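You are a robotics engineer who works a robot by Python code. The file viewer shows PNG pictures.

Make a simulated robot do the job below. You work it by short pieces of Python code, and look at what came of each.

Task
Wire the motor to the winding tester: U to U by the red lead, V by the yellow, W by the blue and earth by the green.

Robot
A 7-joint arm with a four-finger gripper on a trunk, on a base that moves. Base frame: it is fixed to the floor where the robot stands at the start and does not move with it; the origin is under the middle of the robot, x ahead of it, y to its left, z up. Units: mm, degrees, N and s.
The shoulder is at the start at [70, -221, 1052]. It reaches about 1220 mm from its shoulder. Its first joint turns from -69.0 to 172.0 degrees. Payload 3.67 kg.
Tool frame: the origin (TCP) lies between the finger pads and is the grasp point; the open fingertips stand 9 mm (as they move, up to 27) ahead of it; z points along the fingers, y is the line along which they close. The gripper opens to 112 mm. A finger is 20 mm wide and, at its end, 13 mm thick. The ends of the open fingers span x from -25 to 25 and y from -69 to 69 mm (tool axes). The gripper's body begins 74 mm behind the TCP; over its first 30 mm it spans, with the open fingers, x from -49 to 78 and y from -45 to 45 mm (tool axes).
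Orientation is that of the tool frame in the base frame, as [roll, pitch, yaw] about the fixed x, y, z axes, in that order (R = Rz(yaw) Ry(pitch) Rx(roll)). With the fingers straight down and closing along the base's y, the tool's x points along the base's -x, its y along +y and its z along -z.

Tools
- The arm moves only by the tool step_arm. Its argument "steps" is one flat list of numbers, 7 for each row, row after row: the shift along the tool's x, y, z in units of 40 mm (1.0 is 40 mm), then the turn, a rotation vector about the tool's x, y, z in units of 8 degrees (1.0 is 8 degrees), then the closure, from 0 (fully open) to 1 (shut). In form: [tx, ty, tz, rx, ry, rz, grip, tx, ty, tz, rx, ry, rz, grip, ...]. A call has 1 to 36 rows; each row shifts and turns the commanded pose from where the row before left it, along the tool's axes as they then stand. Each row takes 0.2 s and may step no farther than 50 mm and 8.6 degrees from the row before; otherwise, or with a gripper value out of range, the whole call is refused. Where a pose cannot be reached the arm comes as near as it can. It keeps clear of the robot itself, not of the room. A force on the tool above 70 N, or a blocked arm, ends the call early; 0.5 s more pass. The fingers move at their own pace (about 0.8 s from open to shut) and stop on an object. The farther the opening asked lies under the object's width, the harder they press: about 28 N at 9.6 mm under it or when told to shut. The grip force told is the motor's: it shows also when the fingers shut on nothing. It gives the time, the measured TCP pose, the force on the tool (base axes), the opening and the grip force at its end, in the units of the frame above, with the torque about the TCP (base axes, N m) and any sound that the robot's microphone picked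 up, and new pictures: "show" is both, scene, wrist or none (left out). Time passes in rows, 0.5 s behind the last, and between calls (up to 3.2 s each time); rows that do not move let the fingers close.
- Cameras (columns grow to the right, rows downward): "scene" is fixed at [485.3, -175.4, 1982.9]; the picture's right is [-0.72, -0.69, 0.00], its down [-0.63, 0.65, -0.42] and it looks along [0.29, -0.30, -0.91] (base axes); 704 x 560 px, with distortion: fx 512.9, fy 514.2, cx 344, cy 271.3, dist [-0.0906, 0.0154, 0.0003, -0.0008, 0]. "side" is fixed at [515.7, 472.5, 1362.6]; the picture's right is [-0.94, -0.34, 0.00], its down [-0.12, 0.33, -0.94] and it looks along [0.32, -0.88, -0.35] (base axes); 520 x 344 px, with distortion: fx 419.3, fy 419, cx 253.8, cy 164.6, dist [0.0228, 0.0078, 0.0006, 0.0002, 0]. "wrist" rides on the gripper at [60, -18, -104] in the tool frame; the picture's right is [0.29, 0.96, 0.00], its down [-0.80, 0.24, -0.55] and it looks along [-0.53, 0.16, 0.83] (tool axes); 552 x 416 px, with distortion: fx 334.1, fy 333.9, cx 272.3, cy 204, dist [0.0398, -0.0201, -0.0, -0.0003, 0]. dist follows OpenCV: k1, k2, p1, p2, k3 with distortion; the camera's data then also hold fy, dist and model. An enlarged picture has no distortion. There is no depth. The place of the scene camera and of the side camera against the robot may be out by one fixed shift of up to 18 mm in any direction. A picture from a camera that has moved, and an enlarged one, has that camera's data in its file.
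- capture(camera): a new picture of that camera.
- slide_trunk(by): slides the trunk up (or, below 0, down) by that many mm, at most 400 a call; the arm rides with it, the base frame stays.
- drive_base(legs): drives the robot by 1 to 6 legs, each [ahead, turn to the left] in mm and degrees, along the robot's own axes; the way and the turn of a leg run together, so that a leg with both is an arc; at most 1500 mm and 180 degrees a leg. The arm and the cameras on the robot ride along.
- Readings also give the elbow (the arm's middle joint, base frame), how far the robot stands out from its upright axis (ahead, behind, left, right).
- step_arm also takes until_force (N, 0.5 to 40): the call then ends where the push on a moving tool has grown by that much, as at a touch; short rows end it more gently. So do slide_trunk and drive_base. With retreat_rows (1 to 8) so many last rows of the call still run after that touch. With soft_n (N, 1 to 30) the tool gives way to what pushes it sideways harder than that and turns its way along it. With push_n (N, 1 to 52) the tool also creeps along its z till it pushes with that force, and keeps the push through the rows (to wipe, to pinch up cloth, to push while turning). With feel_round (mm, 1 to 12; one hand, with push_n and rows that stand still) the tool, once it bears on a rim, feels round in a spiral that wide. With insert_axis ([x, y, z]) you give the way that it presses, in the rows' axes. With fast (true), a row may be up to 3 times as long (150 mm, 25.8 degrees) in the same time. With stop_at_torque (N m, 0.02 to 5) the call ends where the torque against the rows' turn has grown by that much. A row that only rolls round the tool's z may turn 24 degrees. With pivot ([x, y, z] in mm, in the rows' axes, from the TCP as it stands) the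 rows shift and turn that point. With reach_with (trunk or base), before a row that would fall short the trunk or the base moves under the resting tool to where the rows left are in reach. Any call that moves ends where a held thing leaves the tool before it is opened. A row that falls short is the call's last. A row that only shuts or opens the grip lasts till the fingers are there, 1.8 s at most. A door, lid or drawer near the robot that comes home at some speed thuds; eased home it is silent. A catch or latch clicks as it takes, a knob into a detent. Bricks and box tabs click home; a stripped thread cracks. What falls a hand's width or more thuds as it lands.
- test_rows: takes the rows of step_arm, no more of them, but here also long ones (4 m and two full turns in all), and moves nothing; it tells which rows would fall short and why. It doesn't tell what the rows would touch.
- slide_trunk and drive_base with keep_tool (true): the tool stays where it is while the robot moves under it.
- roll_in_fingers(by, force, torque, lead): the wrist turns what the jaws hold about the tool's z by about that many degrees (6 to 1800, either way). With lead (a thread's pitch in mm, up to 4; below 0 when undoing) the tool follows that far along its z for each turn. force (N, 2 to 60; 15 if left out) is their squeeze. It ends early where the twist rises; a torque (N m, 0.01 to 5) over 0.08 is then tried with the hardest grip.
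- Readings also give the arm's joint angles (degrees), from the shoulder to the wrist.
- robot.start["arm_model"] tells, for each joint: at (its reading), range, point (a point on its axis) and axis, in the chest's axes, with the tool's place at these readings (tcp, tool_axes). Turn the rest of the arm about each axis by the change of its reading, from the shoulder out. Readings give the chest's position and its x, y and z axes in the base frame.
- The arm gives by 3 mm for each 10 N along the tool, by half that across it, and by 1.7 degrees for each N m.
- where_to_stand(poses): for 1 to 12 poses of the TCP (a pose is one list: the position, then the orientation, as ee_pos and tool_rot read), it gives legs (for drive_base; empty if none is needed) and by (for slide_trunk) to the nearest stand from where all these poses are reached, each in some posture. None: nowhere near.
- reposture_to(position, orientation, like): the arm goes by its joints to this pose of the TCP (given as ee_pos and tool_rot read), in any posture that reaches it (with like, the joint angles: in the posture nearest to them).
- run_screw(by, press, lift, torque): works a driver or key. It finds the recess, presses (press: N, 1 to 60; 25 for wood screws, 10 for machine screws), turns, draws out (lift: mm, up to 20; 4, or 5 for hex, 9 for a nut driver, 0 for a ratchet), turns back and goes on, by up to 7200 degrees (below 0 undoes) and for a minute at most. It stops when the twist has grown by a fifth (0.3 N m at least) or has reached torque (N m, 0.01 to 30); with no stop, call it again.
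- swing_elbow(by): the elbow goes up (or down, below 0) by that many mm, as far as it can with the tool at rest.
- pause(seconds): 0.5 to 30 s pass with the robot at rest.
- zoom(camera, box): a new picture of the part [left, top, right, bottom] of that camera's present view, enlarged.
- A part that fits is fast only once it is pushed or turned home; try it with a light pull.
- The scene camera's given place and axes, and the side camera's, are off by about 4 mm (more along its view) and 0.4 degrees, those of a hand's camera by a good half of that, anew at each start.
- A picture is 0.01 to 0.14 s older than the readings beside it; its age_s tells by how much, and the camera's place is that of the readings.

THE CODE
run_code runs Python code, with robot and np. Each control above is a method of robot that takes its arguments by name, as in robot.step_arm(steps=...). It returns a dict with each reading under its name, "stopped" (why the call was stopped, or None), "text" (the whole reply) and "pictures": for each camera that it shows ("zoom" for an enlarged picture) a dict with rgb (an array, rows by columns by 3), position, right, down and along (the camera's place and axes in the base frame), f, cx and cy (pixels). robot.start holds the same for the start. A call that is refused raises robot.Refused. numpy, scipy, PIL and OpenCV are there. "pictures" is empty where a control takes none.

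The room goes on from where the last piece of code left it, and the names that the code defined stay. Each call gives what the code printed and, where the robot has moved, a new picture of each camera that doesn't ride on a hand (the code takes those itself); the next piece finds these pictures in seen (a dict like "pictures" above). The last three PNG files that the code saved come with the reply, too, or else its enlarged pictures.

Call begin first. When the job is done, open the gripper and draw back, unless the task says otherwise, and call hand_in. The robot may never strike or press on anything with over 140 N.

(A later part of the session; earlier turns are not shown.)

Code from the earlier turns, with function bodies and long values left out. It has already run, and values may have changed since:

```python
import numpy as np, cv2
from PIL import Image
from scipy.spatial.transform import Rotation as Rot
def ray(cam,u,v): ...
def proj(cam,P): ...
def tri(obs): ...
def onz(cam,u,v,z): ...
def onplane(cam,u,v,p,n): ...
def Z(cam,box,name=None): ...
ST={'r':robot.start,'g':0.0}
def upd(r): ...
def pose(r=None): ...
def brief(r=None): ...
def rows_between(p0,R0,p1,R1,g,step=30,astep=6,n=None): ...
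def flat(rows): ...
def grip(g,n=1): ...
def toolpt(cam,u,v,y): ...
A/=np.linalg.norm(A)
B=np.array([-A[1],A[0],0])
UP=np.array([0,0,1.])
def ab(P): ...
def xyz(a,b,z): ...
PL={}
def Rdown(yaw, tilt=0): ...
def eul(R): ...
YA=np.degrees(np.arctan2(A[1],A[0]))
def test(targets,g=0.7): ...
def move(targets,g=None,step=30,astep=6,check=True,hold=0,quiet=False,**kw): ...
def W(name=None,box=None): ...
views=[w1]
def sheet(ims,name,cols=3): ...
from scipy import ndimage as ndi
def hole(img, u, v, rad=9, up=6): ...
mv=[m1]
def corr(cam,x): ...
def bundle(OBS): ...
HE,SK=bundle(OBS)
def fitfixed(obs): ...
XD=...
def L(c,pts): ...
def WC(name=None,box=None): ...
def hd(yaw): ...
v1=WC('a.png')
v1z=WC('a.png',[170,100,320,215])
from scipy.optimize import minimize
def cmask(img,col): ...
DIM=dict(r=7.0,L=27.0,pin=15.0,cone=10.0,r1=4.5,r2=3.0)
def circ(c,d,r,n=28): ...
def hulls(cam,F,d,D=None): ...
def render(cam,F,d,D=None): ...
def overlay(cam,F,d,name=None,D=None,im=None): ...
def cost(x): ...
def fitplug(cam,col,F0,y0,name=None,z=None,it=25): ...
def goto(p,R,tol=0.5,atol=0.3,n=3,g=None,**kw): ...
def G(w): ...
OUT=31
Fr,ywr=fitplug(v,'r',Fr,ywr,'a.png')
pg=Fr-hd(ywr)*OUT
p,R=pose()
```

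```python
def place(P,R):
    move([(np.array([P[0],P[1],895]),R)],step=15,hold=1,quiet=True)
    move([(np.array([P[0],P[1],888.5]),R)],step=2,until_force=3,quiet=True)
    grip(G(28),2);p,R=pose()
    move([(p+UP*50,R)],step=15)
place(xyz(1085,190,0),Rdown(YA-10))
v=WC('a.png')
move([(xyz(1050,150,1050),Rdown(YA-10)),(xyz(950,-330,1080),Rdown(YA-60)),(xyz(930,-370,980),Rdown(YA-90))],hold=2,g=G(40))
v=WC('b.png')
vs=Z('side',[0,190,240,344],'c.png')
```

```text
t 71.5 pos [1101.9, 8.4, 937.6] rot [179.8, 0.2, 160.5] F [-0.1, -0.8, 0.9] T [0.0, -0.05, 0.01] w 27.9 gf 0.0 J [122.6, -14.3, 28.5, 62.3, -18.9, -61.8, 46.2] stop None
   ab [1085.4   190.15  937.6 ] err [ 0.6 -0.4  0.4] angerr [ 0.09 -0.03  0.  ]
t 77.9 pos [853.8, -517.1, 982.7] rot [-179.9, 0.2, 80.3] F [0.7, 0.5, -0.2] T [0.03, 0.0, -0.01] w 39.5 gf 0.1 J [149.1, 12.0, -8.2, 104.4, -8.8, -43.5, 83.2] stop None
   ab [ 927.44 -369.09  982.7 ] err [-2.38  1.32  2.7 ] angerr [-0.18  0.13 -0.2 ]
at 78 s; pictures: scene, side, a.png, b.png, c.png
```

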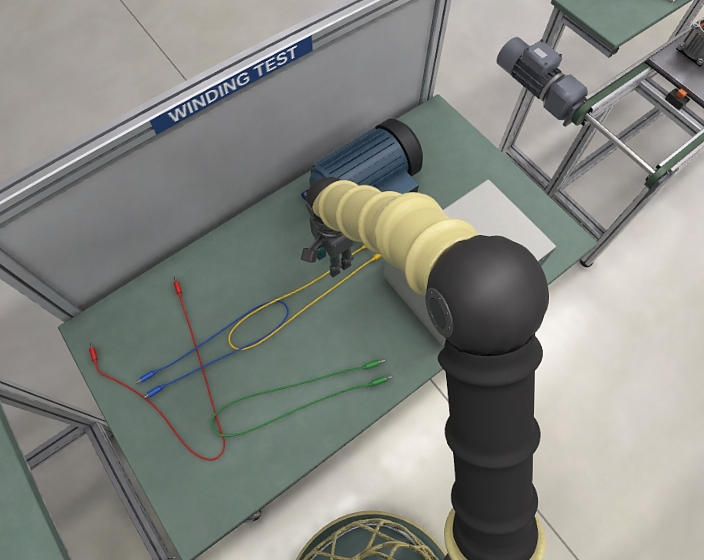

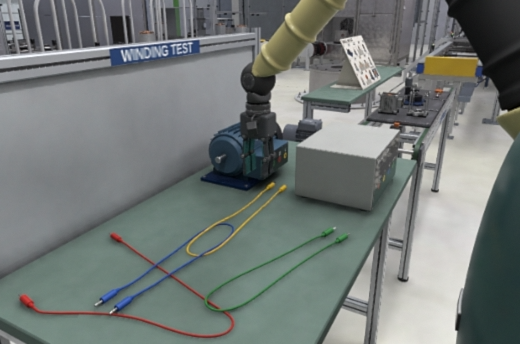

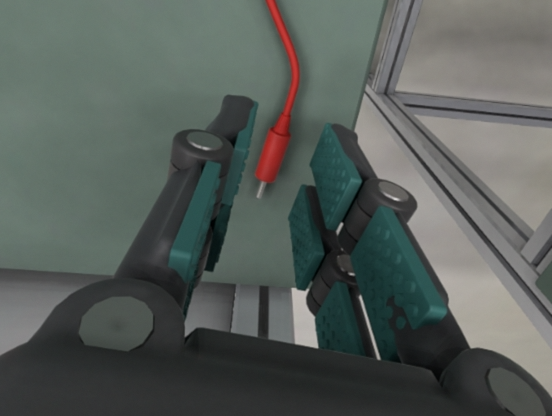

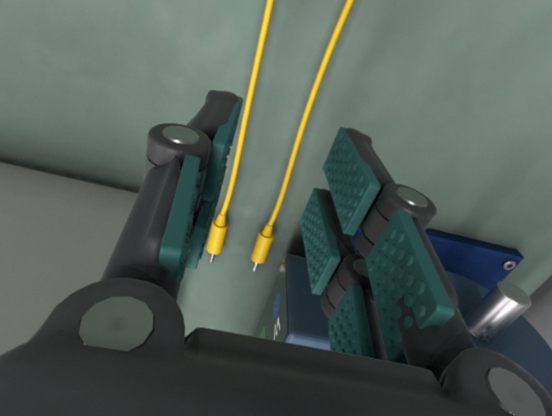

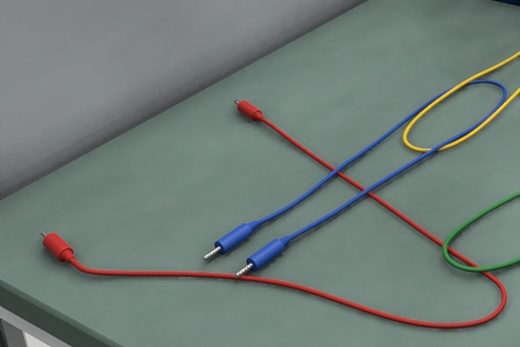

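```python
cv_=[corr(v,HE) for v in mv]
Fy2,yy2=fitplug(cv_[2],'y',xyz(913.6,-509,0),YA-90,it=8)
Fy1,yy1=fitplug(cv_[2],'y',xyz(954,-508,0),YA-90,it=8)
def roll(R,deg): return R@Rot.from_euler('x',deg,degrees=True).as_matrix()
Rg=roll(Rdown(yy2),3); print('z axis in ab',ab(Rg[:,2]))
pg=Fy2-hd(yy2)*28; pg[2]=888.6; pg=pg-Rg[:,2]*22+np.array([0,0,-22.])
print(ab(pg))
move([(xyz(925,-400,1060),Rg),(pg-Rg[:,2]*150,Rg),(pg-Rg[:,2]*80,Rg)],g=G(28),hold=2)
v=WC('a.png');vs=Z('side',[220,90,340,210],'b.png')
```

```text
plug y F ab [ 914.61 -509.21  866.8 ] yaw -98.8 misfit 0.087
plug y F ab [ 954.8  -508.94  866.8 ] yaw -98.6 misfit 0.089
z axis in ab [-0.05 -0.   -1.  ]
[ 915.43 -481.19  888.57]
t 80.6 pos [826.9, -627.0, 969.7] rot [-176.9, 0.0, 81.2] F [0.4, -0.4, 0.4] T [0.0, -0.03, 0.0] w 27.4 gf 0.1 J [147.2, 19.6, -13.3, 98.5, -13.2, -48.3, 76.4] stop None
   ab [ 919.04 -481.92  969.7 ] err [-0.69 -0.67  1.24] angerr [0.02 0.1  0.02]
at 81 s; pictures: scene, side, a.png, b.png
```

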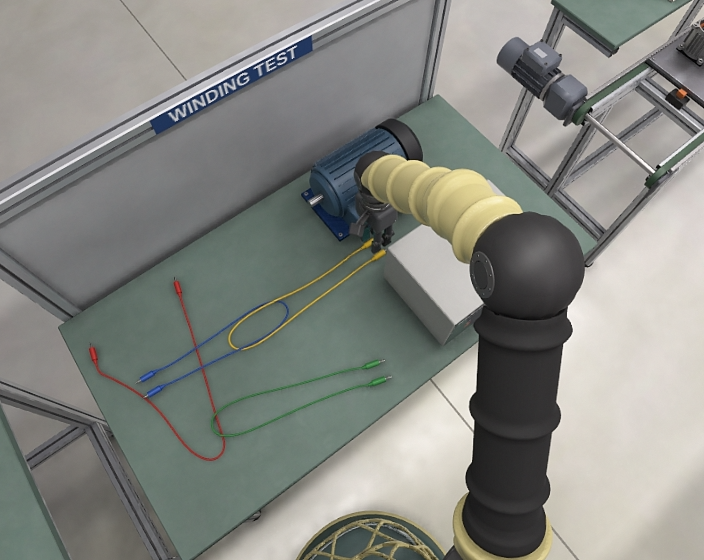

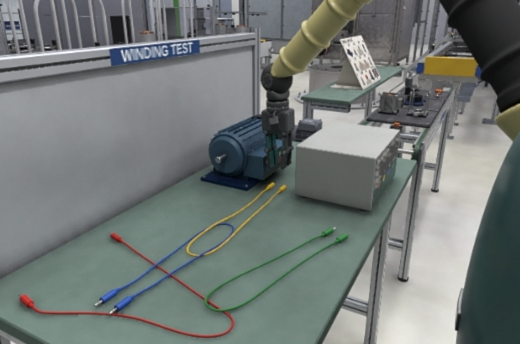

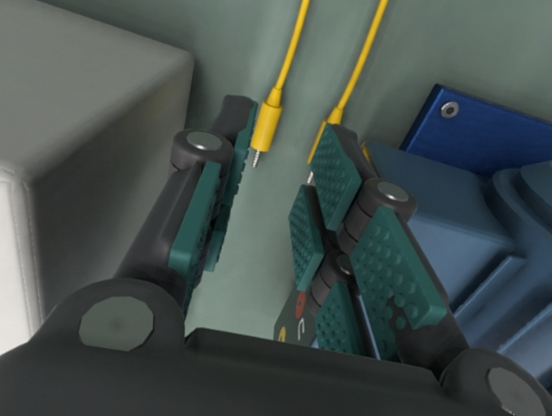

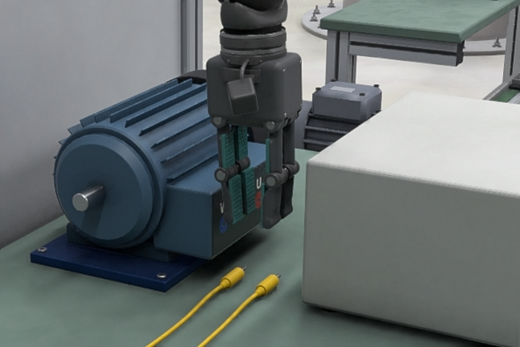

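```python
Fy2,yy2=fitplug(v,'y',Fy2,yy2,it=6)
pg=Fy2-hd(yy2)*28; pg[2]=888.8; pg=pg-Rg[:,2]*22+np.array([0,0,-22.])
r=move([(pg-Rg[:,2]*25,Rg)],step=5,until_force=5)
assert not r['stopped']
r=move([(pg,Rg)],step=3,until_force=4)
r=grip(1.0,2);brief()
v=WC('a.png')
assert 10<r['grip_width']<15
p,R=pose()
move([(p+UP*25,R),(xyz(915,-400,930),R),(xyz(860,-370,960),Rdown(YA-105)),(xyz(790,-375,925),Rdown(YA-115))],step=15,hold=2)
vs=Z('side',[150,130,390,310],'b.png')
```

```text
plug y F ab [ 913.59 -511.86  866.8 ] yaw -99.2 misfit 0.085
t 83.3 pos [825.3, -628.8, 913.0] rot [-176.9, 0.0, 81.3] F [-0.5, 0.3, 0.2] T [0.04, 0.03, 0.03] w 27.4 gf 0.0 J [143.2, 20.7, -13.0, 99.4, -13.8, -43.4, 76.6] stop None
   ab [ 917.76 -483.96  913.  ] err [ 1.84 -0.44 -0.74] angerr [0.02 0.1  0.12]
t 85.6 pos [822.2, -628.0, 889.4] rot [-176.9, 0.0, 81.3] F [0.2, 0.4, -0.4] T [0.0, 0.0, 0.01] w 27.4 gf 0.1 J [141.3, 20.9, -12.9, 99.8, -13.6, -41.0, 76.5] stop None
   ab [ 914.57 -483.69  889.4 ] err [0.03 0.15 0.63] angerr [0.02 0.1  0.12]
t 86.3 pos [820.5, -628.2, 889.7] rot [-176.9, 0.0, 81.3] F [0.0, 0.3, 0.4] T [0.03, 0.02, 0.0] w 12.9 gf 27.8 J [141.4, 21.0, -12.9, 99.9, -13.6, -41.1, 76.5] stop None
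t 90.6 pos [718.2, -500.1, 925.2] rot [179.6, -0.2, 55.3] F [-0.2, 0.3, 0.1] T [0.01, 0.0, 0.0] w 12.9 gf 27.5 J [153.3, 9.2, -16.0, 124.0, -1.4, -27.5, 97.9] stop None
   ab [ 790.89 -374.7   925.2 ] err [0.93 0.14 0.2 ] angerr [-0.06 -0.44 -0.2 ]
at 91 s; pictures: scene, side, a.png, b.png
```

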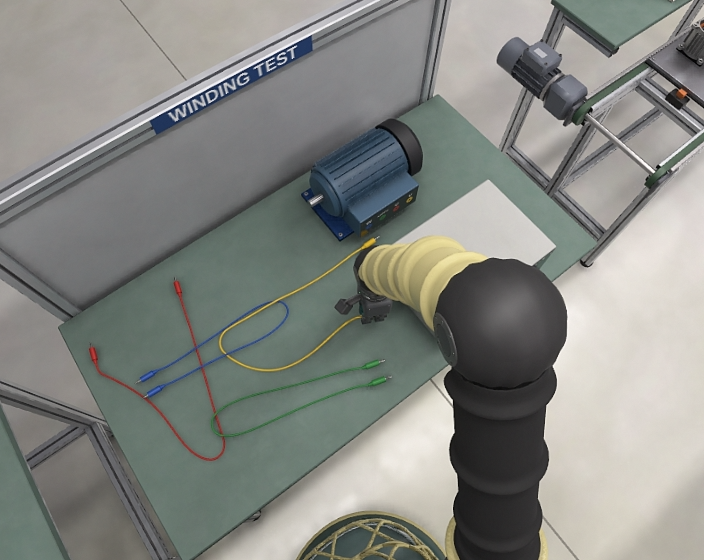

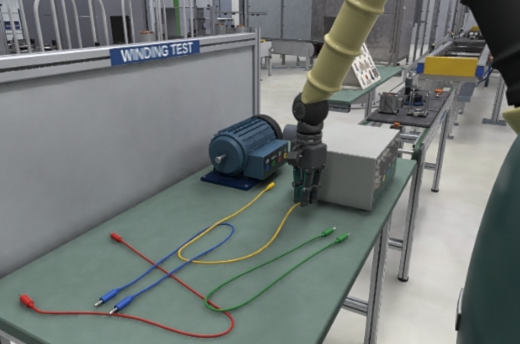

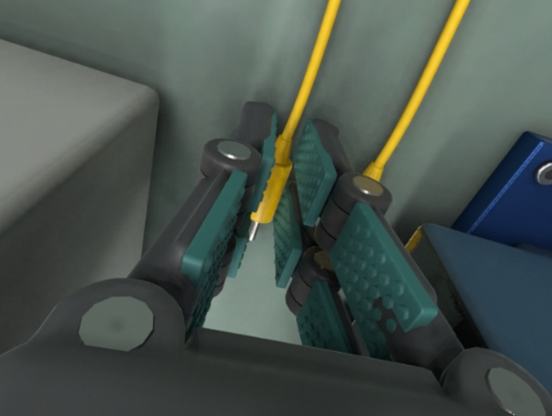

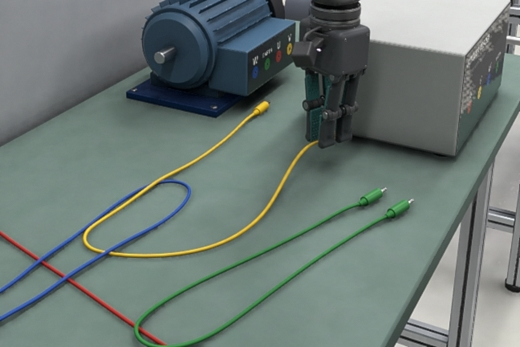

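```python
place(xyz(785,-380,0),Rdown(YA-105))
move([(xyz(800,-370,1000),Rdown(YA-95)),(xyz(960,-385,1000),Rdown(YA-90)),(xyz(960,-385,935),Rdown(YA-90))],g=G(35),hold=2)
v=WC('a.png')
def ortho(cam,a0,a1,b0,b1,z,s=2.0,name=None,grid=50):
    # view from above on the plane z: a grows upward, b grows to the left
    aa=np.arange(a1,a0,-1/s);bb=np.arange(b1,b0,-1/s)
    P=aa[:,None,None]*A+bb[None,:,None]*B+UP*z
    uv=proj(cam,P.reshape(-1,3)).reshape(len(aa),len(bb),2).astype(np.float32)
    im=cv2.remap(cam['rgb'],uv[...,0],uv[...,1],cv2.INTER_CUBIC)
    o=im.copy()
    for a in np.arange(np.ceil(a0/grid)*grid,a1,grid):
        y=int((a1-a)*s);cv2.line(o,(0,y),(o.shape[1],y),(255,255,255),1)
    for b in np.arange(np.ceil(b0/grid)*grid,b1,grid):
        x=int((b1-b)*s);cv2.line(o,(x,0),(x,o.shape[0]),(255,255,255),1)
    im=cv2.addWeighted(im,0.75,o,0.25,0)
    for a in np.arange(np.ceil(a0/grid)*grid,a1,grid): cv2.putText(im,'%d'%a,(2,int((a1-a)*s)-2),0,0.4,(255,255,255),1)
    for b in np.arange(np.ceil(b0/grid)*grid,b1,grid): cv2.putText(im,'%d'%b,(int((b1-b)*s)+2,12),0,0.4,(255,255,255),1)
    if name: Image.fromarray(im).save(name)
    return im
ortho(v,880,1040,-540,-320,862.5,4,'b.png',20);
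```

```text
t 95.3 pos [712.4, -505.4, 940.1] rot [-179.9, 0.2, 65.4] F [0.2, 0.7, 0.0] T [-0.03, 0.0, -0.02] w 28.3 gf 0.1 J [155.3, 10.2, -16.1, 124.0, -4.9, -29.5, 90.4] stop None
   ab [ 786.04 -380.89  940.1 ] err [0.8 0.3 0.3] angerr [-0.09  0.04  0.  ]
t 98.2 pos [882.4, -536.3, 935.2] rot [-180.0, -0.3, 80.7] F [-0.2, 0.0, 0.4] T [-0.01, 0.0, -0.01] w 34.8 gf 0.0 J [142.6, 13.5, -7.6, 99.8, -8.7, -41.6, 81.8] stop None
   ab [ 958.81 -383.31  935.2 ] err [-0.89  1.87  0.2 ] angerr [ 0.3  -0.05  0.2 ]
at 98 s; pictures: scene, side, a.png, b.png
```

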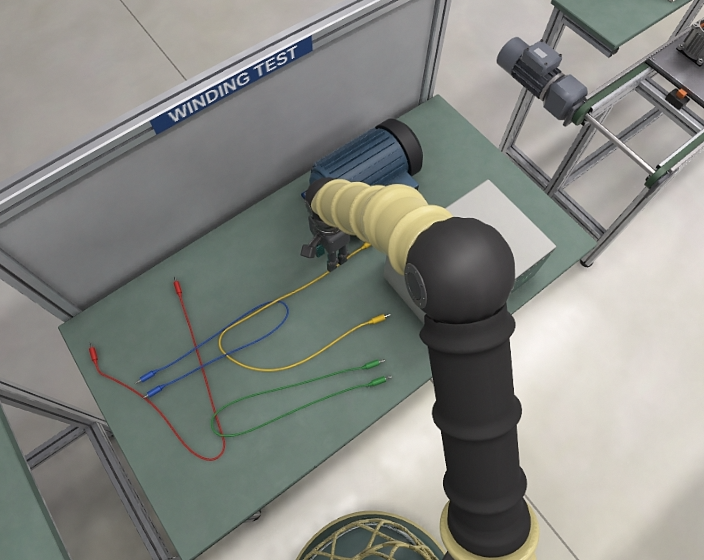

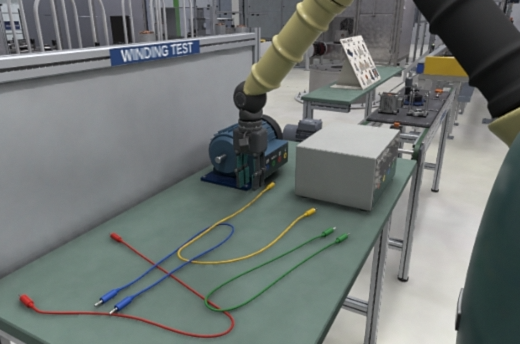

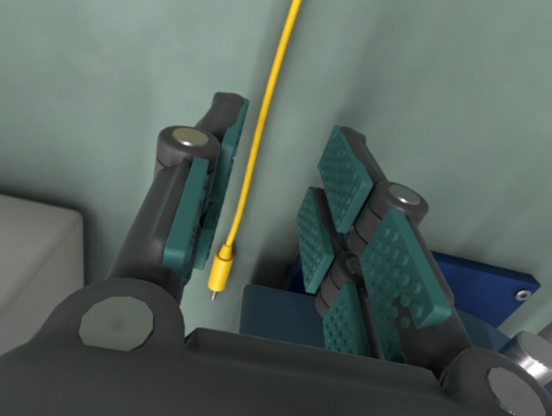

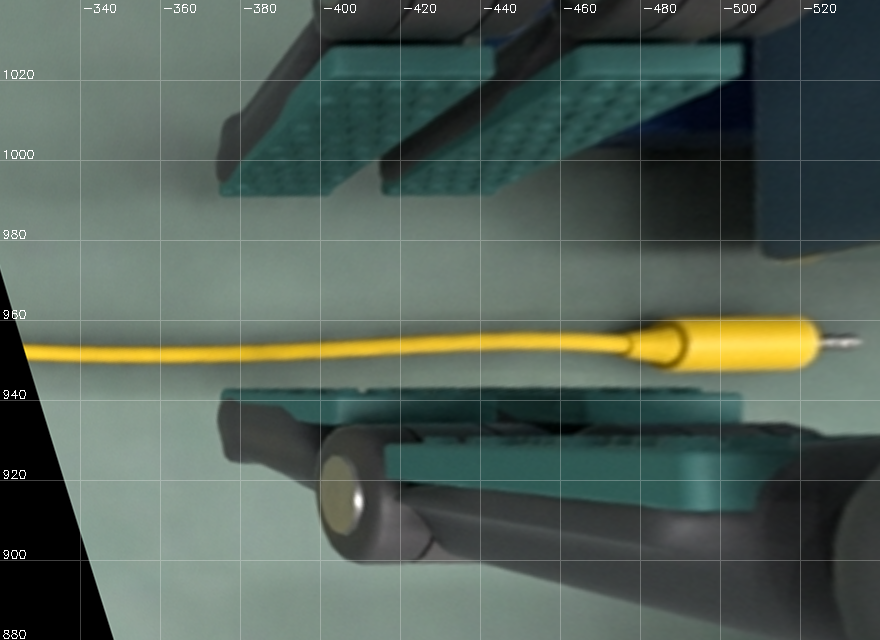

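```python
R=Rdown(YA-89)
goto(xyz(953,-410,897),R,g=G(20),n=2,step=10)
move([(xyz(953,-410,887.6),R)],step=2,until_force=3)
r=grip(1.0,2);brief()
v=WC('a.png')
move([(xyz(953,-408,900),R),(xyz(960,-330,915),R),(xyz(985,-300,960),Rdown(YA-80)),(xyz(1030,-310,975),Rdown(YA-80))],step=12,hold=2)
vs=Z('side',[150,130,390,310],'b.png')
```

```text
t 100.3 pos [872.7, -562.8, 897.1] rot [180.0, 0.3, 81.5] F [-0.1, -0.3, -0.6] T [0.0, -0.01, 0.0] w 20.3 gf 0.0 J [139.9, 15.2, -8.9, 99.9, -9.6, -38.4, 79.6] stop None
   ab [ 953.62 -411.04  897.1 ] err [ 0.44 -1.13  0.1 ] ang [-0.3   0.04  0.  ] tries 2
t 101.8 pos [872.8, -561.0, 887.9] rot [-179.7, 0.1, 81.3] F [0.6, 0.4, -0.3] T [0.01, 0.01, -0.01] w 20.3 gf 0.1 J [139.1, 15.4, -8.9, 99.8, -9.4, -38.0, 79.7] stop None
   ab [ 953.42 -409.25  887.9 ] err [0.54 0.67 0.3 ] angerr [-0.05  0.31 -0.2 ]
t 102.7 pos [872.4, -560.5, 888.2] rot [-179.7, 0.0, 81.3] F [1.1, -0.8, -0.4] T [-0.02, 0.01, 0.01] w 3.1 gf 27.7 J [139.3, 16.0, -8.3, 99.8, -10.7, -38.1, 80.7] stop None
t 107.4 pos [963.0, -476.4, 973.1] rot [179.9, -0.3, 90.7] F [-0.7, 0.1, -0.9] T [0.02, 0.04, 0.01] w 3.1 gf 28.0 J [139.9, 10.1, -0.8, 90.3, -9.1, -49.4, 78.6] stop None
   ab [1028.42 -310.93  973.1 ] err [-1.71 -0.65 -1.9 ] angerr [ 0.3 -0.1  0.2]
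at 108 s; pictures: scene, side, a.png, b.png
```

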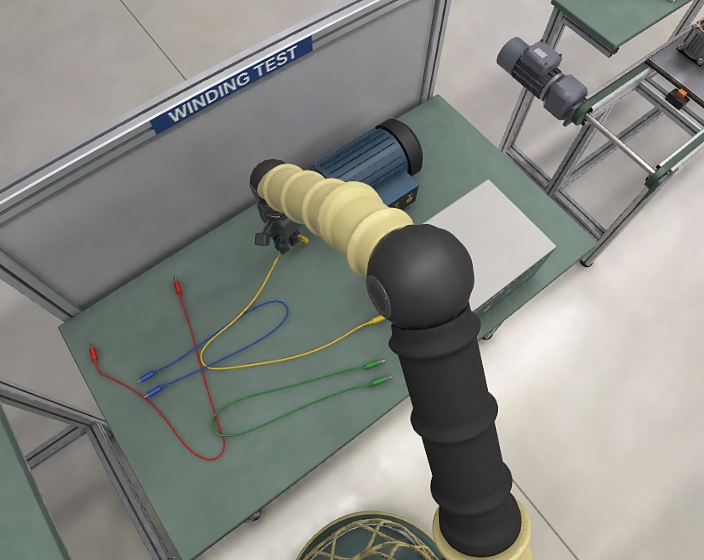

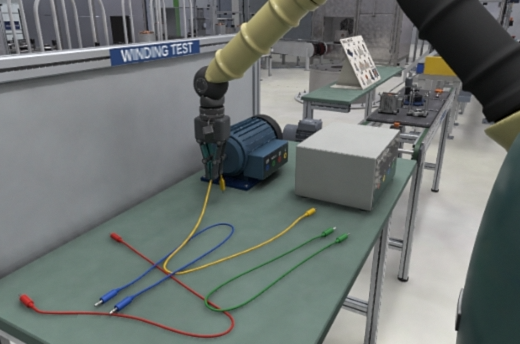

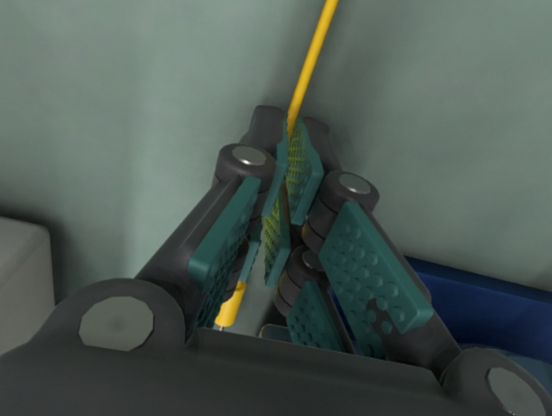

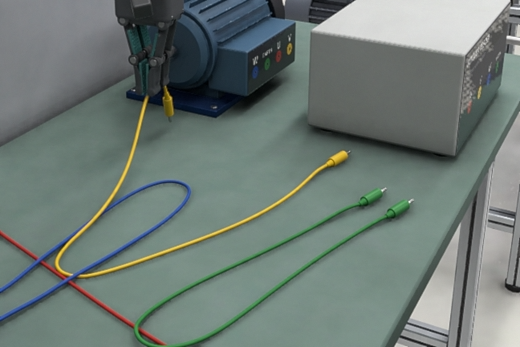

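```python
R=Rdown(YA-80)
move([(xyz(1025,-310,945),R),(xyz(1020,-285,915),R),(xyz(1018,-272,896),R)],step=8,hold=1)
move([(xyz(1018,-270,890),R)],step=2,until_force=3)
grip(G(25),2)
move([(xyz(1018,-270,960),R)],step=20,hold=2)
v=WC('a.png')
t,yw=PL['b2']
move([(xyz(1000,-150,1050),Rdown(YA-30)),(xyz(950,50,1050),Rdown(YA+20)),(t-hd(yw)*50+UP*85,Rdown(yw))],hold=2,g=G(40))
v=WC('b.png')
```

```text
t 110.7 pos [960.1, -436.5, 897.6] rot [180.0, 0.3, 90.5] F [0.4, -0.2, 0.7] T [0.02, 0.01, 0.01] w 3.1 gf 27.7 J [135.2, 7.4, 0.5, 93.6, -9.2, -41.6, 81.8] stop None
   ab [1018.98 -272.05  897.6 ] err [ 0.95 -0.21  1.6 ] angerr [-0.3 -0.   0. ]
t 112.1 pos [960.8, -433.6, 889.3] rot [-179.9, -0.3, 90.4] F [0.5, -0.1, 1.2] T [0.03, -0.02, -0.01] w 3.1 gf 27.3 J [134.6, 7.8, 0.9, 93.7, -8.9, -41.1, 81.6] stop None
   ab [1019.19 -269.08  889.3 ] err [ 1.32  0.72 -0.7 ] angerr [ 0.3  0.1 -0.1]
t 114.5 pos [959.2, -433.9, 958.7] rot [-179.8, 0.2, 90.6] F [-1.1, 0.0, -0.1] T [0.0, -0.02, 0.02] w 25.3 gf 0.1 J [139.8, 7.0, 0.3, 93.2, -8.0, -46.8, 81.0] stop None
   ab [1017.66 -269.64  958.7 ] err [-0.28  0.42 -1.3 ] angerr [-0.2  0.2  0.1]
t 121.0 pos [942.1, -60.7, 951.3] rot [-179.9, -0.3, -102.5] F [1.0, 0.8, -0.4] T [0.0, 0.0, 0.01] w 40.3 gf 0.1 J [128.3, 7.5, 46.0, 95.9, -48.2, -56.9, -27.2] stop None
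   ab [939.2   95.62 951.3 ] err [1.51 0.27 0.3 ] angerr [-0.31 -0.03 -0.47]
at 121 s; pictures: scene, side, a.png, b.png
```

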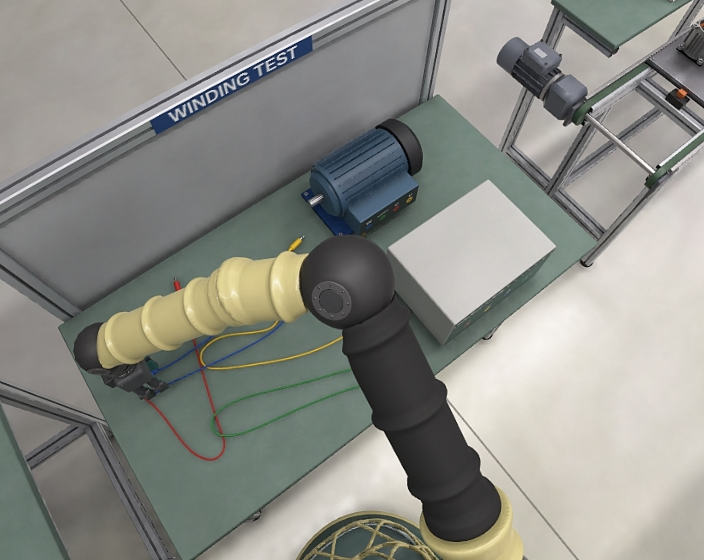

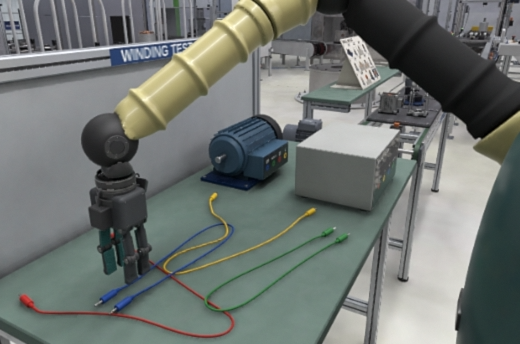

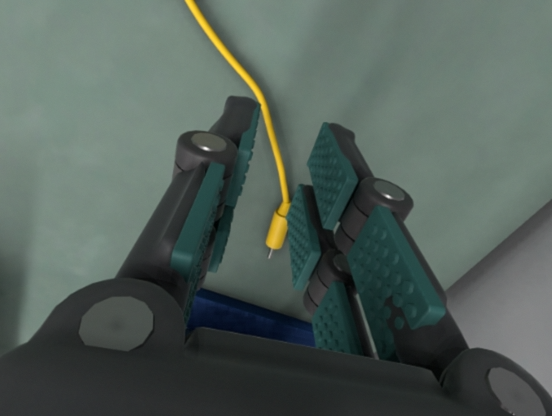

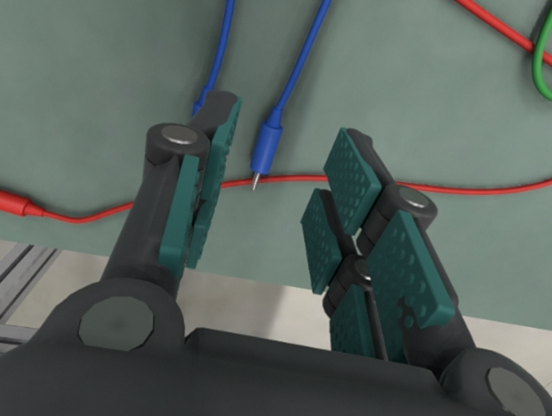

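```python
def hover(col,F,yw,out=31,z=912,name='a.png',w=28):
    pg=F-hd(yw)*out
    move([(np.array([pg[0],pg[1],z]),Rdown(yw))],g=G(w),hold=2,step=15,quiet=True)
    v=WC(None,[170,120,370,270]);F,yw=fitplug(v,col,F,yw,name)
    return F,yw
HB=[190,160,330,265]
def grasp(col,F,yw,out=31,name='b.png',zg=888.0):
    pg=F-hd(yw)*out;R=Rdown(yw)
    goto(np.array([pg[0],pg[1],893]),R,step=10,n=2,tol=0.8,atol=0.6)
    move([(np.array([pg[0],pg[1],zg]),R)],step=2,until_force=4)
    r=grip(1.0,3);brief()
    v=WC(None,HB);p,R=pose()
    Ft=R.T@(F-p);dt=R.T@hd(yw)
    print('plug in tool',Ft,dt)
    Ft[1]=0;dt[1]=0;dt/=np.linalg.norm(dt)
    ST['Ft'],ST['dt'],ST['vh']=Ft,dt,v
    overlay(v,p+R@Ft,R@dt,name)
    return v
F,yw=fitplug(v,'b',PL['b2'][0]-hd(PL['b2'][1])*15,PL['b2'][1],it=8)
F,yw=hover('b',F,yw)
vh=grasp('b',F,yw)
```

```text
plug b F ab [941.01 129.35 866.8 ] yaw 77.9 misfit 0.082
plug b F ab [939.37 129.48 866.8 ] yaw 77.5 misfit 0.038
t 123.6 pos [941.8, -57.5, 893.1] rot [179.7, 0.1, -102.6] F [-0.2, -0.1, 0.0] T [-0.02, 0.01, -0.01] w 28.3 gf 0.0 J [124.7, 6.2, 44.1, 96.4, -50.5, -52.6, -25.6] stop None
   ab [938.37  98.73 893.1 ] err [0.63 0.1  0.1 ] ang [ 0.16  0.27 -0.14] tries 2
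t 124.5 pos [941.1, -59.1, 887.7] rot [-179.9, -0.2, -102.6] F [-0.7, 0.3, -0.4] T [-0.01, -0.02, 0.0] w 28.3 gf 0.1 J [124.7, 5.8, 43.6, 96.6, -50.9, -52.0, -25.2] stop None
   ab [937.95  97.04 887.7 ] err [-0.07 -1.5  -0.3 ] angerr [-0.22 -0.05 -0.14]
t 125.9 pos [941.1, -59.2, 887.6] rot [-179.9, -0.2, -102.6] F [-0.1, 0.2, 0.4] T [-0.01, -0.01, 0.02] w 13.1 gf 27.4 J [124.6, 5.8, 43.6, 96.6, -50.9, -52.0, -25.2] stop None
plug in tool [-32.64   0.39  20.69] [-1.  0. -0.]
at 126 s; pictures: scene, side, a.png, b.png
```

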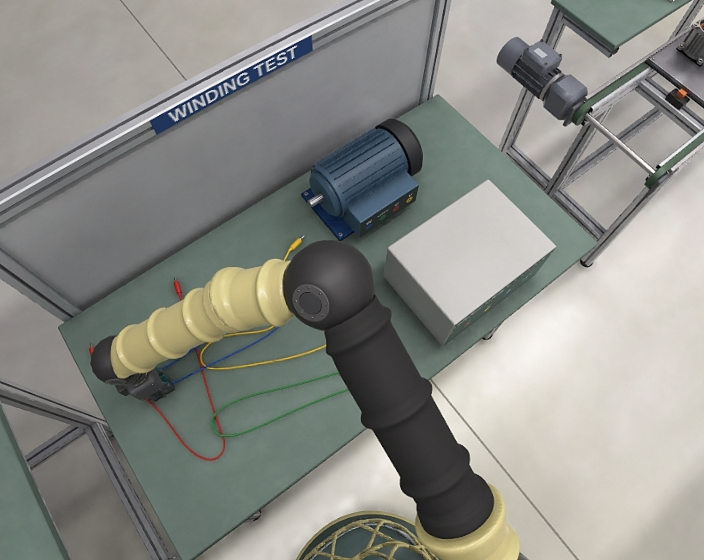

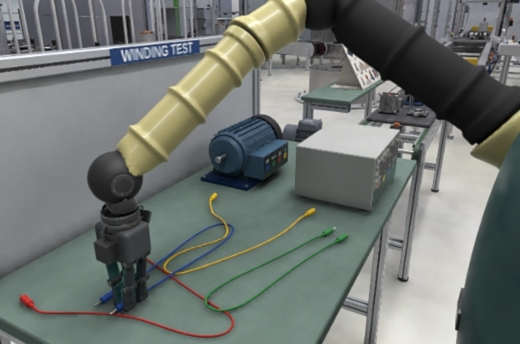

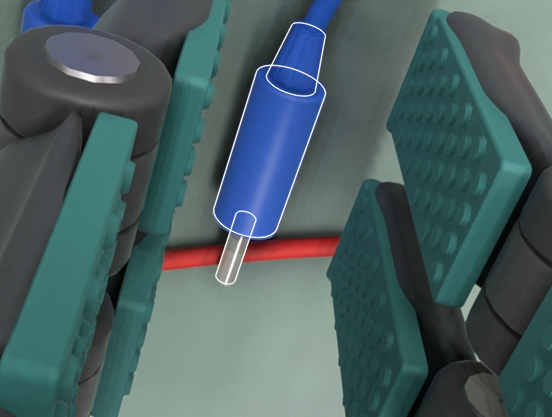

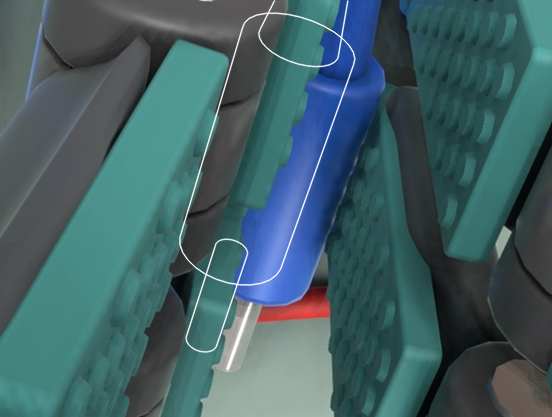

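```python
def tool_on_z(v,u,w,z):
    p,R=v['pose'];return R.T@(onplane(v,u,w,p+R[:,2]*z,R[:,2])-p)
p,R=pose()
for u,w in [(387,87),(328,243)]: print('right far pad tip',tool_on_z(vh,u,w,26.5))
print('pin tip',tool_on_z(vh,228,369,20.7))
print({k:vh[k] for k in ('f','cx','cy','age_s')})
v=WC('a.png');print({k:v[k] for k in ('f','cx','cy','age_s')})
print('cam in tool',R.T@(v['position']-p),R.T@(vh['position']-p),R.T@vh['along'],R.T@v['along'])
for nm,vv,pts in [('open v1',v1,[(441,171),(412,211),(398,231),(378,260),(129,81),(127,136),(125,163),(123,204)])]:
    for u,w in pts: print(nm,(u,w),tool_on_z(vv,u,w,9))
overlay(v,p+R@ST['Ft'],R@ST['dt'],'a.png');
vs=Z('side',[90,270,160,330],'b.png')
```

```text
right far pad tip [-8.96 12.14 26.5 ]
right far pad tip [-32.53  12.16  26.5 ]
pin tip [-51.44   4.48  20.7 ]
{'f': 1319.7, 'cx': 324.3, 'cy': 175.0, 'age_s': 0.106}
{'f': 334.1, 'cx': 272.3, 'cy': 204.0, 'age_s': 0.106}
cam in tool [  62.78  -16.56 -105.71] [  62.78  -16.56 -105.71] [-0.54  0.16  0.83] [-0.54  0.16  0.83]
open v1 (441, 171) [23.77 59.21  9.  ]
open v1 (412, 211) [ 4.08 58.35  9.  ]
open v1 (398, 231) [-7.   58.04  9.  ]
open v1 (378, 260) [-24.84  57.63   9.  ]
open v1 (129, 81) [ 23.24 -56.07   9.  ]
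open v1 (127, 136) [  3.6  -55.69   9.  ]
open v1 (125, 163) [ -7.66 -55.81   9.  ]
open v1 (123, 204) [-26.99 -55.58   9.  ]
at 126 s; pictures: a.png, b.png
```

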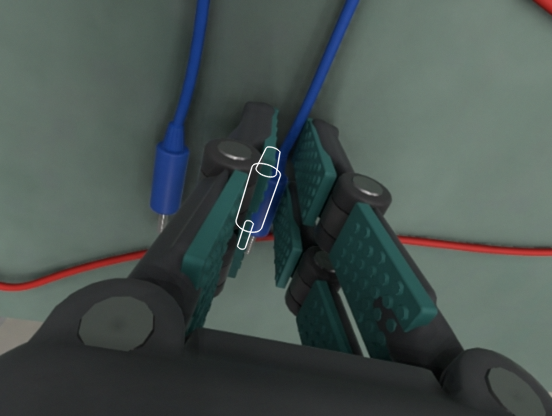

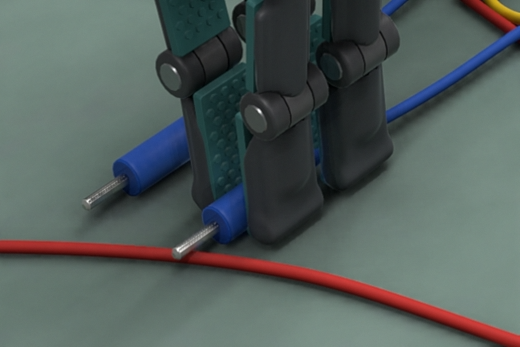

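```python
ZP=871.3
m=cmask(v1z['rgb'],'r').astype(float)
tip=onz(v1z,283,366,ZP);d0=hd(-22.9);F0=tip-15*d0
roi=ndi.binary_dilation(render(v1z,F0,d0)>0.5,iterations=20)
x0=np.array([F0[0],F0[1],-22.9,6.3,28.5]);s=minimize(cost,x0,method='Nelder-Mead',options=dict(initial_simplex=np.vstack([x0,x0+np.diag([1.5,1.5,2,0.7,2])]),xatol=0.02,fatol=0.5))
print(s.x,s.fun,(tip-np.array([s.x[0],s.x[1],ZP]))@d0)
DIM.update(r=s.x[3],L=s.x[4])
vis=np.zeros(vh['rgb'].shape[:2],np.uint8);cv2.fillPoly(vis,[np.array([(332,0),(283,200),(252,218),(236,300),(215,400),(551,400),(551,0)])],1);VIS=vis>0
def fithand(v,col,z,name=None,x0=(-30,3.7,0),pitch=0):
    p,R=v['pose'];m=cmask(v['rgb'],col).astype(float)
    def P(x):
        return np.array([x[0],x[1],z]),np.array([-np.cos(np.radians(x[2])),np.sin(np.radians(x[2])),np.tan(np.radians(pitch))])
    roi=VIS.copy();roi[:25]=False
    def f(x):
        Ft,dt=P(x);return (((render(v,p+R@Ft,R@dt)-m)**2)*roi).sum()
    x0=np.array(x0,float)
    s=minimize(f,x0,method='Nelder-Mead',options=dict(initial_simplex=np.vstack([x0,x0+np.diag([2,1,2.])]),xatol=0.02,fatol=0.5))
    Ft,dt=P(s.x);print('in hand',Ft,'yaw %.2f'%s.x[2],'misfit %.0f'%s.fun)
    if name: overlay(v,p+R@Ft,R@dt,name)
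    return Ft,dt
ST['Ft'],ST['dt']=fithand(vh,'b',pose()[0][2]-ZP,'a.png')
p,R=pose();overlay(corr(vs,XD),p+R@ST['Ft'],R@ST['dt'],'b.png');
```

```text
[1136.48 -203.77  -22.95    6.21   28.71] 687.6846289888504 15.480027025628804
in hand [-31.06   2.99  16.3 ] yaw -0.36 misfit 479
at 126 s; pictures: a.png, b.png
```

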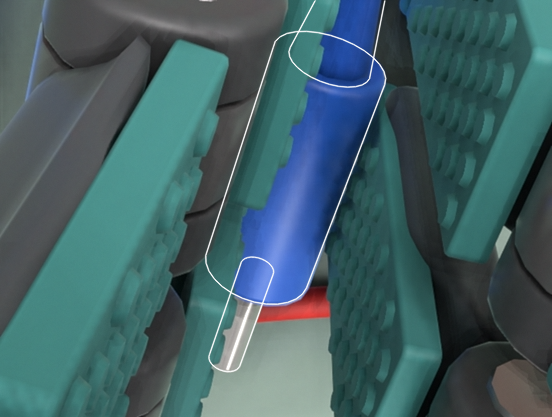

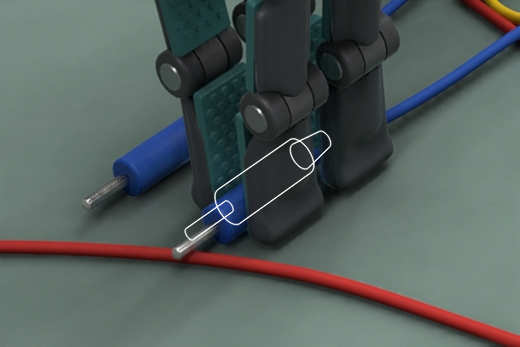

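```python
p,R=pose()
YM=-9.0
move([(p+UP*40,R),(xyz(910,50,1050),Rdown(70)),(xyz(880,-80,1190),Rdown(45)),(xyz(880,-240,1240),Rdown(10))],step=25,hold=2)
vs=Z('side',[80,60,380,330],'a.png')
```

```text
t 131.0 pos [828.0, -381.9, 1239.6] rot [179.9, -0.1, -169.7] F [-0.6, -0.1, -0.7] T [-0.04, -0.04, 0.02] w 13.1 gf 28.0 J [162.3, 29.8, 25.9, 101.2, -34.9, -76.9, 8.8] stop None
   ab [ 879.68 -240.   1239.6 ] err [-0.32  0.05 -0.4 ] angerr [0.08 0.12 0.3 ]
at 131 s; pictures: scene, side, a.png
```

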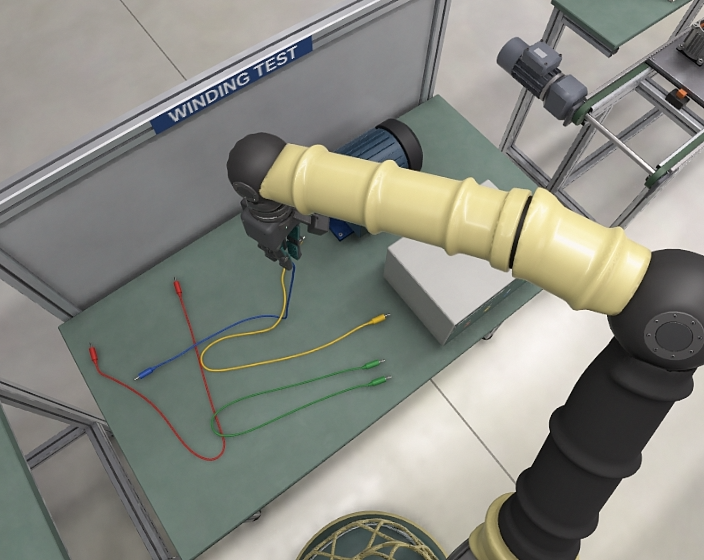

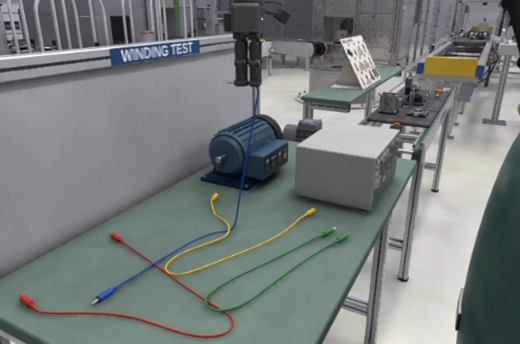

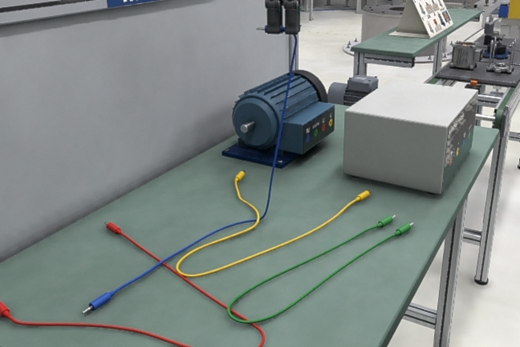

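```python
move([(xyz(890,-360,1180),Rdown(0)),(xyz(905,-415,1080),Rdown(YM)),(xyz(908,-425,1000),Rdown(YM)),(xyz(908,-430,945),Rdown(YM))],step=20,hold=2)
vs=Z('side',[130,110,370,310],'a.png');vs2=Z('scene',[190,200,410,400],'b.png')
v=WC(None,HB);Ft,dt=fithand(v,'b',ST['Ft'][2],'c.png')
```

```text
t 135.8 pos [825.7, -575.0, 946.6] rot [-180.0, 0.2, 171.0] F [0.7, 0.0, 1.0] T [0.02, 0.01, 0.02] w 13.1 gf 27.4 J [148.6, 40.0, 7.8, 105.2, -50.1, -53.1, 19.0] stop None
   ab [ 909.28 -430.83  946.6 ] err [ 1.12 -1.03  1.6 ] angerr [-0.03 -0.2  -0.  ]
in hand [-28.47   0.38  16.3 ] yaw 0.31 misfit 607
at 136 s; pictures: scene, side, a.png, b.png, c.png
```

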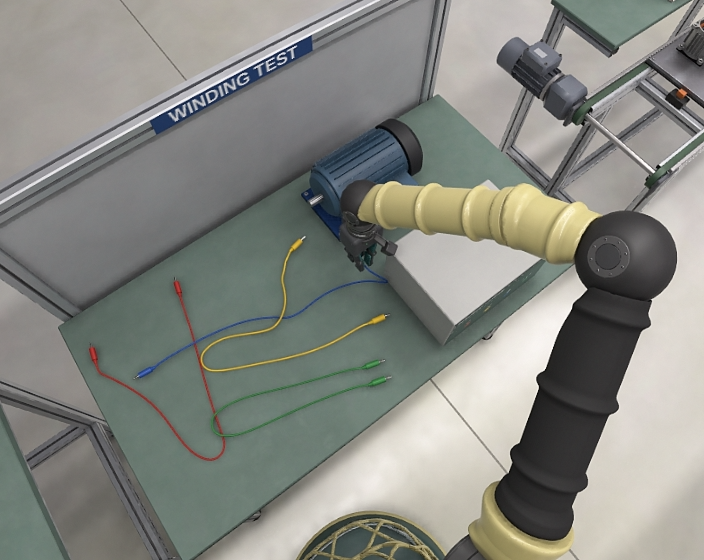

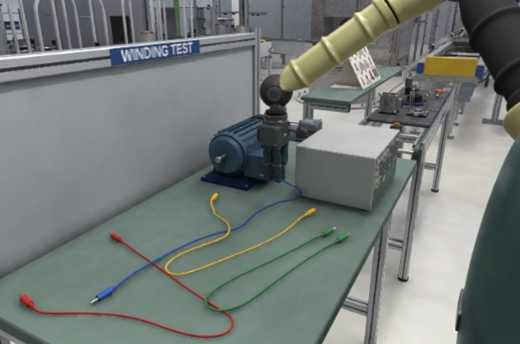

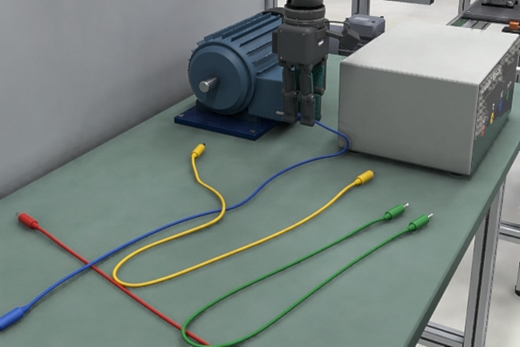

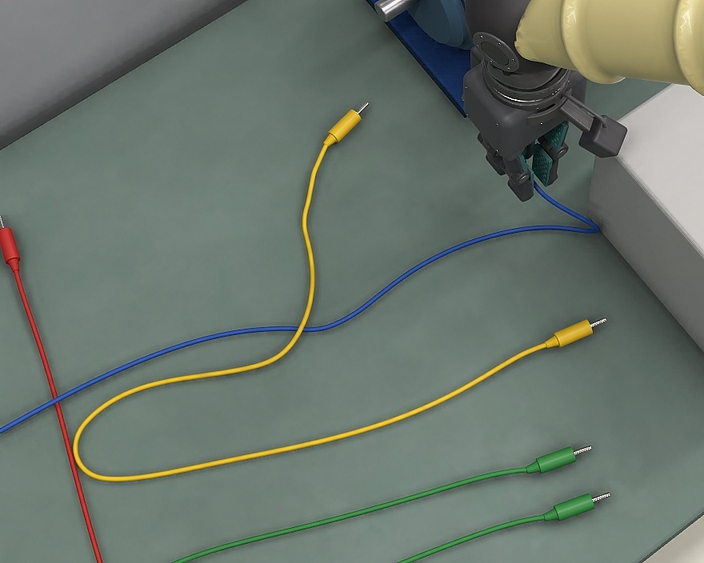

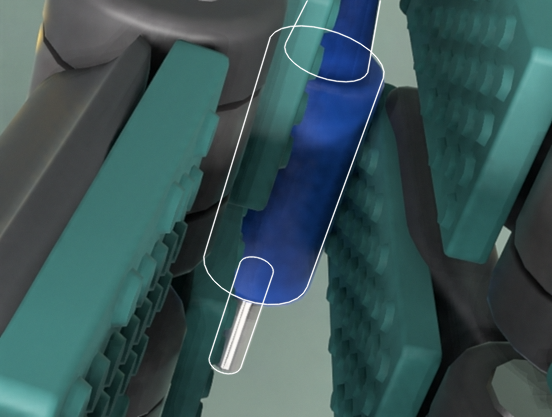

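```python
T=[];Rs=[]
for vv in views+mv:
    p,R=vv['pose'];T.append(R.T@(vv['position']-p));M=np.stack([vv['right'],vv['down'],vv['along']],1);Rs.append(R.T@M)
T=np.array(T);print(T,T.mean(0),T.std(0))
Rm=Rot.from_matrix(np.array(Rs)).mean();print(np.degrees((Rot.from_matrix(np.array(Rs))*Rm.inv()).as_rotvec()))
r=robot.capture(camera='wrist');print(r.keys());print(r['text'])
r2=robot.pause(seconds=0.5);print(r2['ee_pos'],r2['tool_rot'],ST['r']['ee_pos'],r['pictures']['wrist']['position'],robot.capture(camera='wrist')['pictures']['wrist']['position'])
```

```text
[[  62.66  -19.4  -104.38]
 [  60.96  -17.53 -103.66]
 [  61.26  -18.06 -105.12]
 [  59.32  -18.41 -102.77]
 [  61.13  -18.85 -104.17]
 [  59.58  -18.73 -102.42]
 [  61.82  -18.27 -102.32]
 [  62.78  -19.62 -103.3 ]
 [  60.76  -20.53 -103.08]
 [  60.74  -20.02 -105.47]
 [  63.18  -18.07 -103.37]
 [  62.7   -18.86 -104.12]] [  61.41  -18.86 -103.68] [1.2  0.85 0.96]
[[-0.06  0.02  0.03]
 [ 0.01 -0.02  0.  ]
 [-0.06  0.07  0.01]
 [-0.08  0.02 -0.08]
 [-0.04  0.04  0.14]
 [ 0.09  0.07  0.  ]
 [-0.03 -0.05 -0.06]
 [ 0.05  0.02 -0.04]
 [-0.03 -0.06 -0.03]
 [ 0.05 -0.05 -0.09]
 [-0.02  0.04  0.01]
 [ 0.1  -0.09  0.1 ]]
dict_keys(['stopped', 'text', 'taken', 'pictures'])
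taken
[825.0, -575.1, 945.6] [-180.0, 0.2, 171.0] [825.7, -575.0, 946.6] [ 761.7 -583.5 1048.8] [ 762.8 -583.3 1049. ]
at 136 s; pictures: scene, side
```

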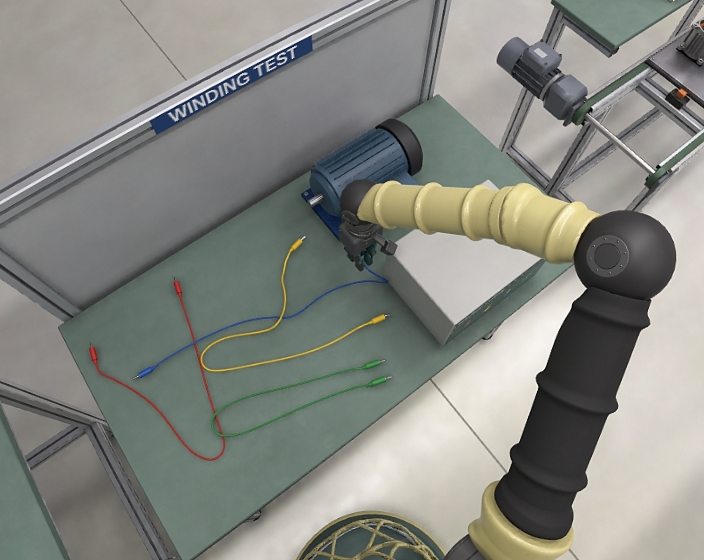

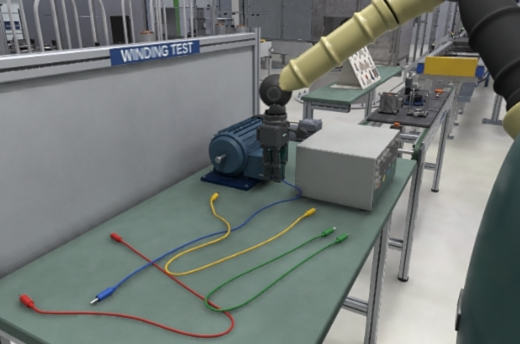

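```python
CT=T.mean(0);CR=Rm.as_matrix()
def toolcam(v):
    c=dict(v);c['position']=CT.copy();c['right'],c['down'],c['along']=CR[:,0],CR[:,1],CR[:,2]
    c=corr(c,HE);c['pose']=(np.zeros(3),np.eye(3));return c
def WT(box=HB):
    v=W(None,box);c=toolcam(v)
    M=np.stack([v['right'],v['down'],v['along']],1);Rc=M@CR.T;p,R=pose()
    Ra=Rot.from_matrix([R,Rc]).mean().as_matrix()
    c['wpose']=(0.5*(p+np.array(v['position'])-Rc@CT),Ra)
    return c
Ft,dt=fithand(toolcam(vh),'b',16.3);ST['Ft'],ST['dt']=Ft,dt
def sockpose(k,gap,yaw):
    # TCP pose with the pin tip `gap` mm before the socket's face
    R=Rdown(yaw);return SK[k]-hd(yaw)*(gap+DIM['pin'])-R@ST['Ft'],R
p1,R1=sockpose('mW',8,YM);print(ab(p1))
r=move([(p1+B*40,R1),(p1,R1)],step=8,until_force=5,hold=2)
c=WT([180,170,340,310]);pw,Rw=c['wpose']
def showsock(c,k,name,St=None):
    pw,Rw=c['wpose']
    if St is None: St=Rw.T@(SK[k]-pw)
    im=overlay(c,ST['Ft'],ST['dt'])
    for rr in (2,9.5): cv2.polylines(im,[np.round(proj(c,circ(St,np.array([-1.,0,0]),rr,40))*16).astype(np.int32)],True,(255,0,255),1,cv2.LINE_AA,4)
    sheet([c['rgb'],im],name,2);print('socket in tool',St,'minus pin tip',St-ST['Ft']-ST['dt']*DIM['pin'])
showsock(c,'mW','a.png')
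vs=Z('side',[240,110,320,190],'b.png')
```

```text
in hand [-29.68   0.14  16.3 ] yaw -0.33 misfit 486
[ 915.39 -500.85  939.1 ]
t 139.8 pos [820.4, -645.5, 939.0] rot [179.9, 0.2, 171.0] F [0.7, 0.1, 0.1] T [0.0, -0.01, -0.01] w 13.1 gf 27.8 J [148.3, 44.1, 5.3, 100.2, -50.9, -55.0, 12.7] stop None
   ab [ 915.69 -501.24  939.  ] err [ 0.23 -0.43 -0.1 ] angerr [ 0.07 -0.21  0.  ]
socket in tool [-52.77   0.24  15.82] minus pin tip [-8.1   0.18 -0.48]
at 140 s; pictures: scene, side, a.png, b.png
```

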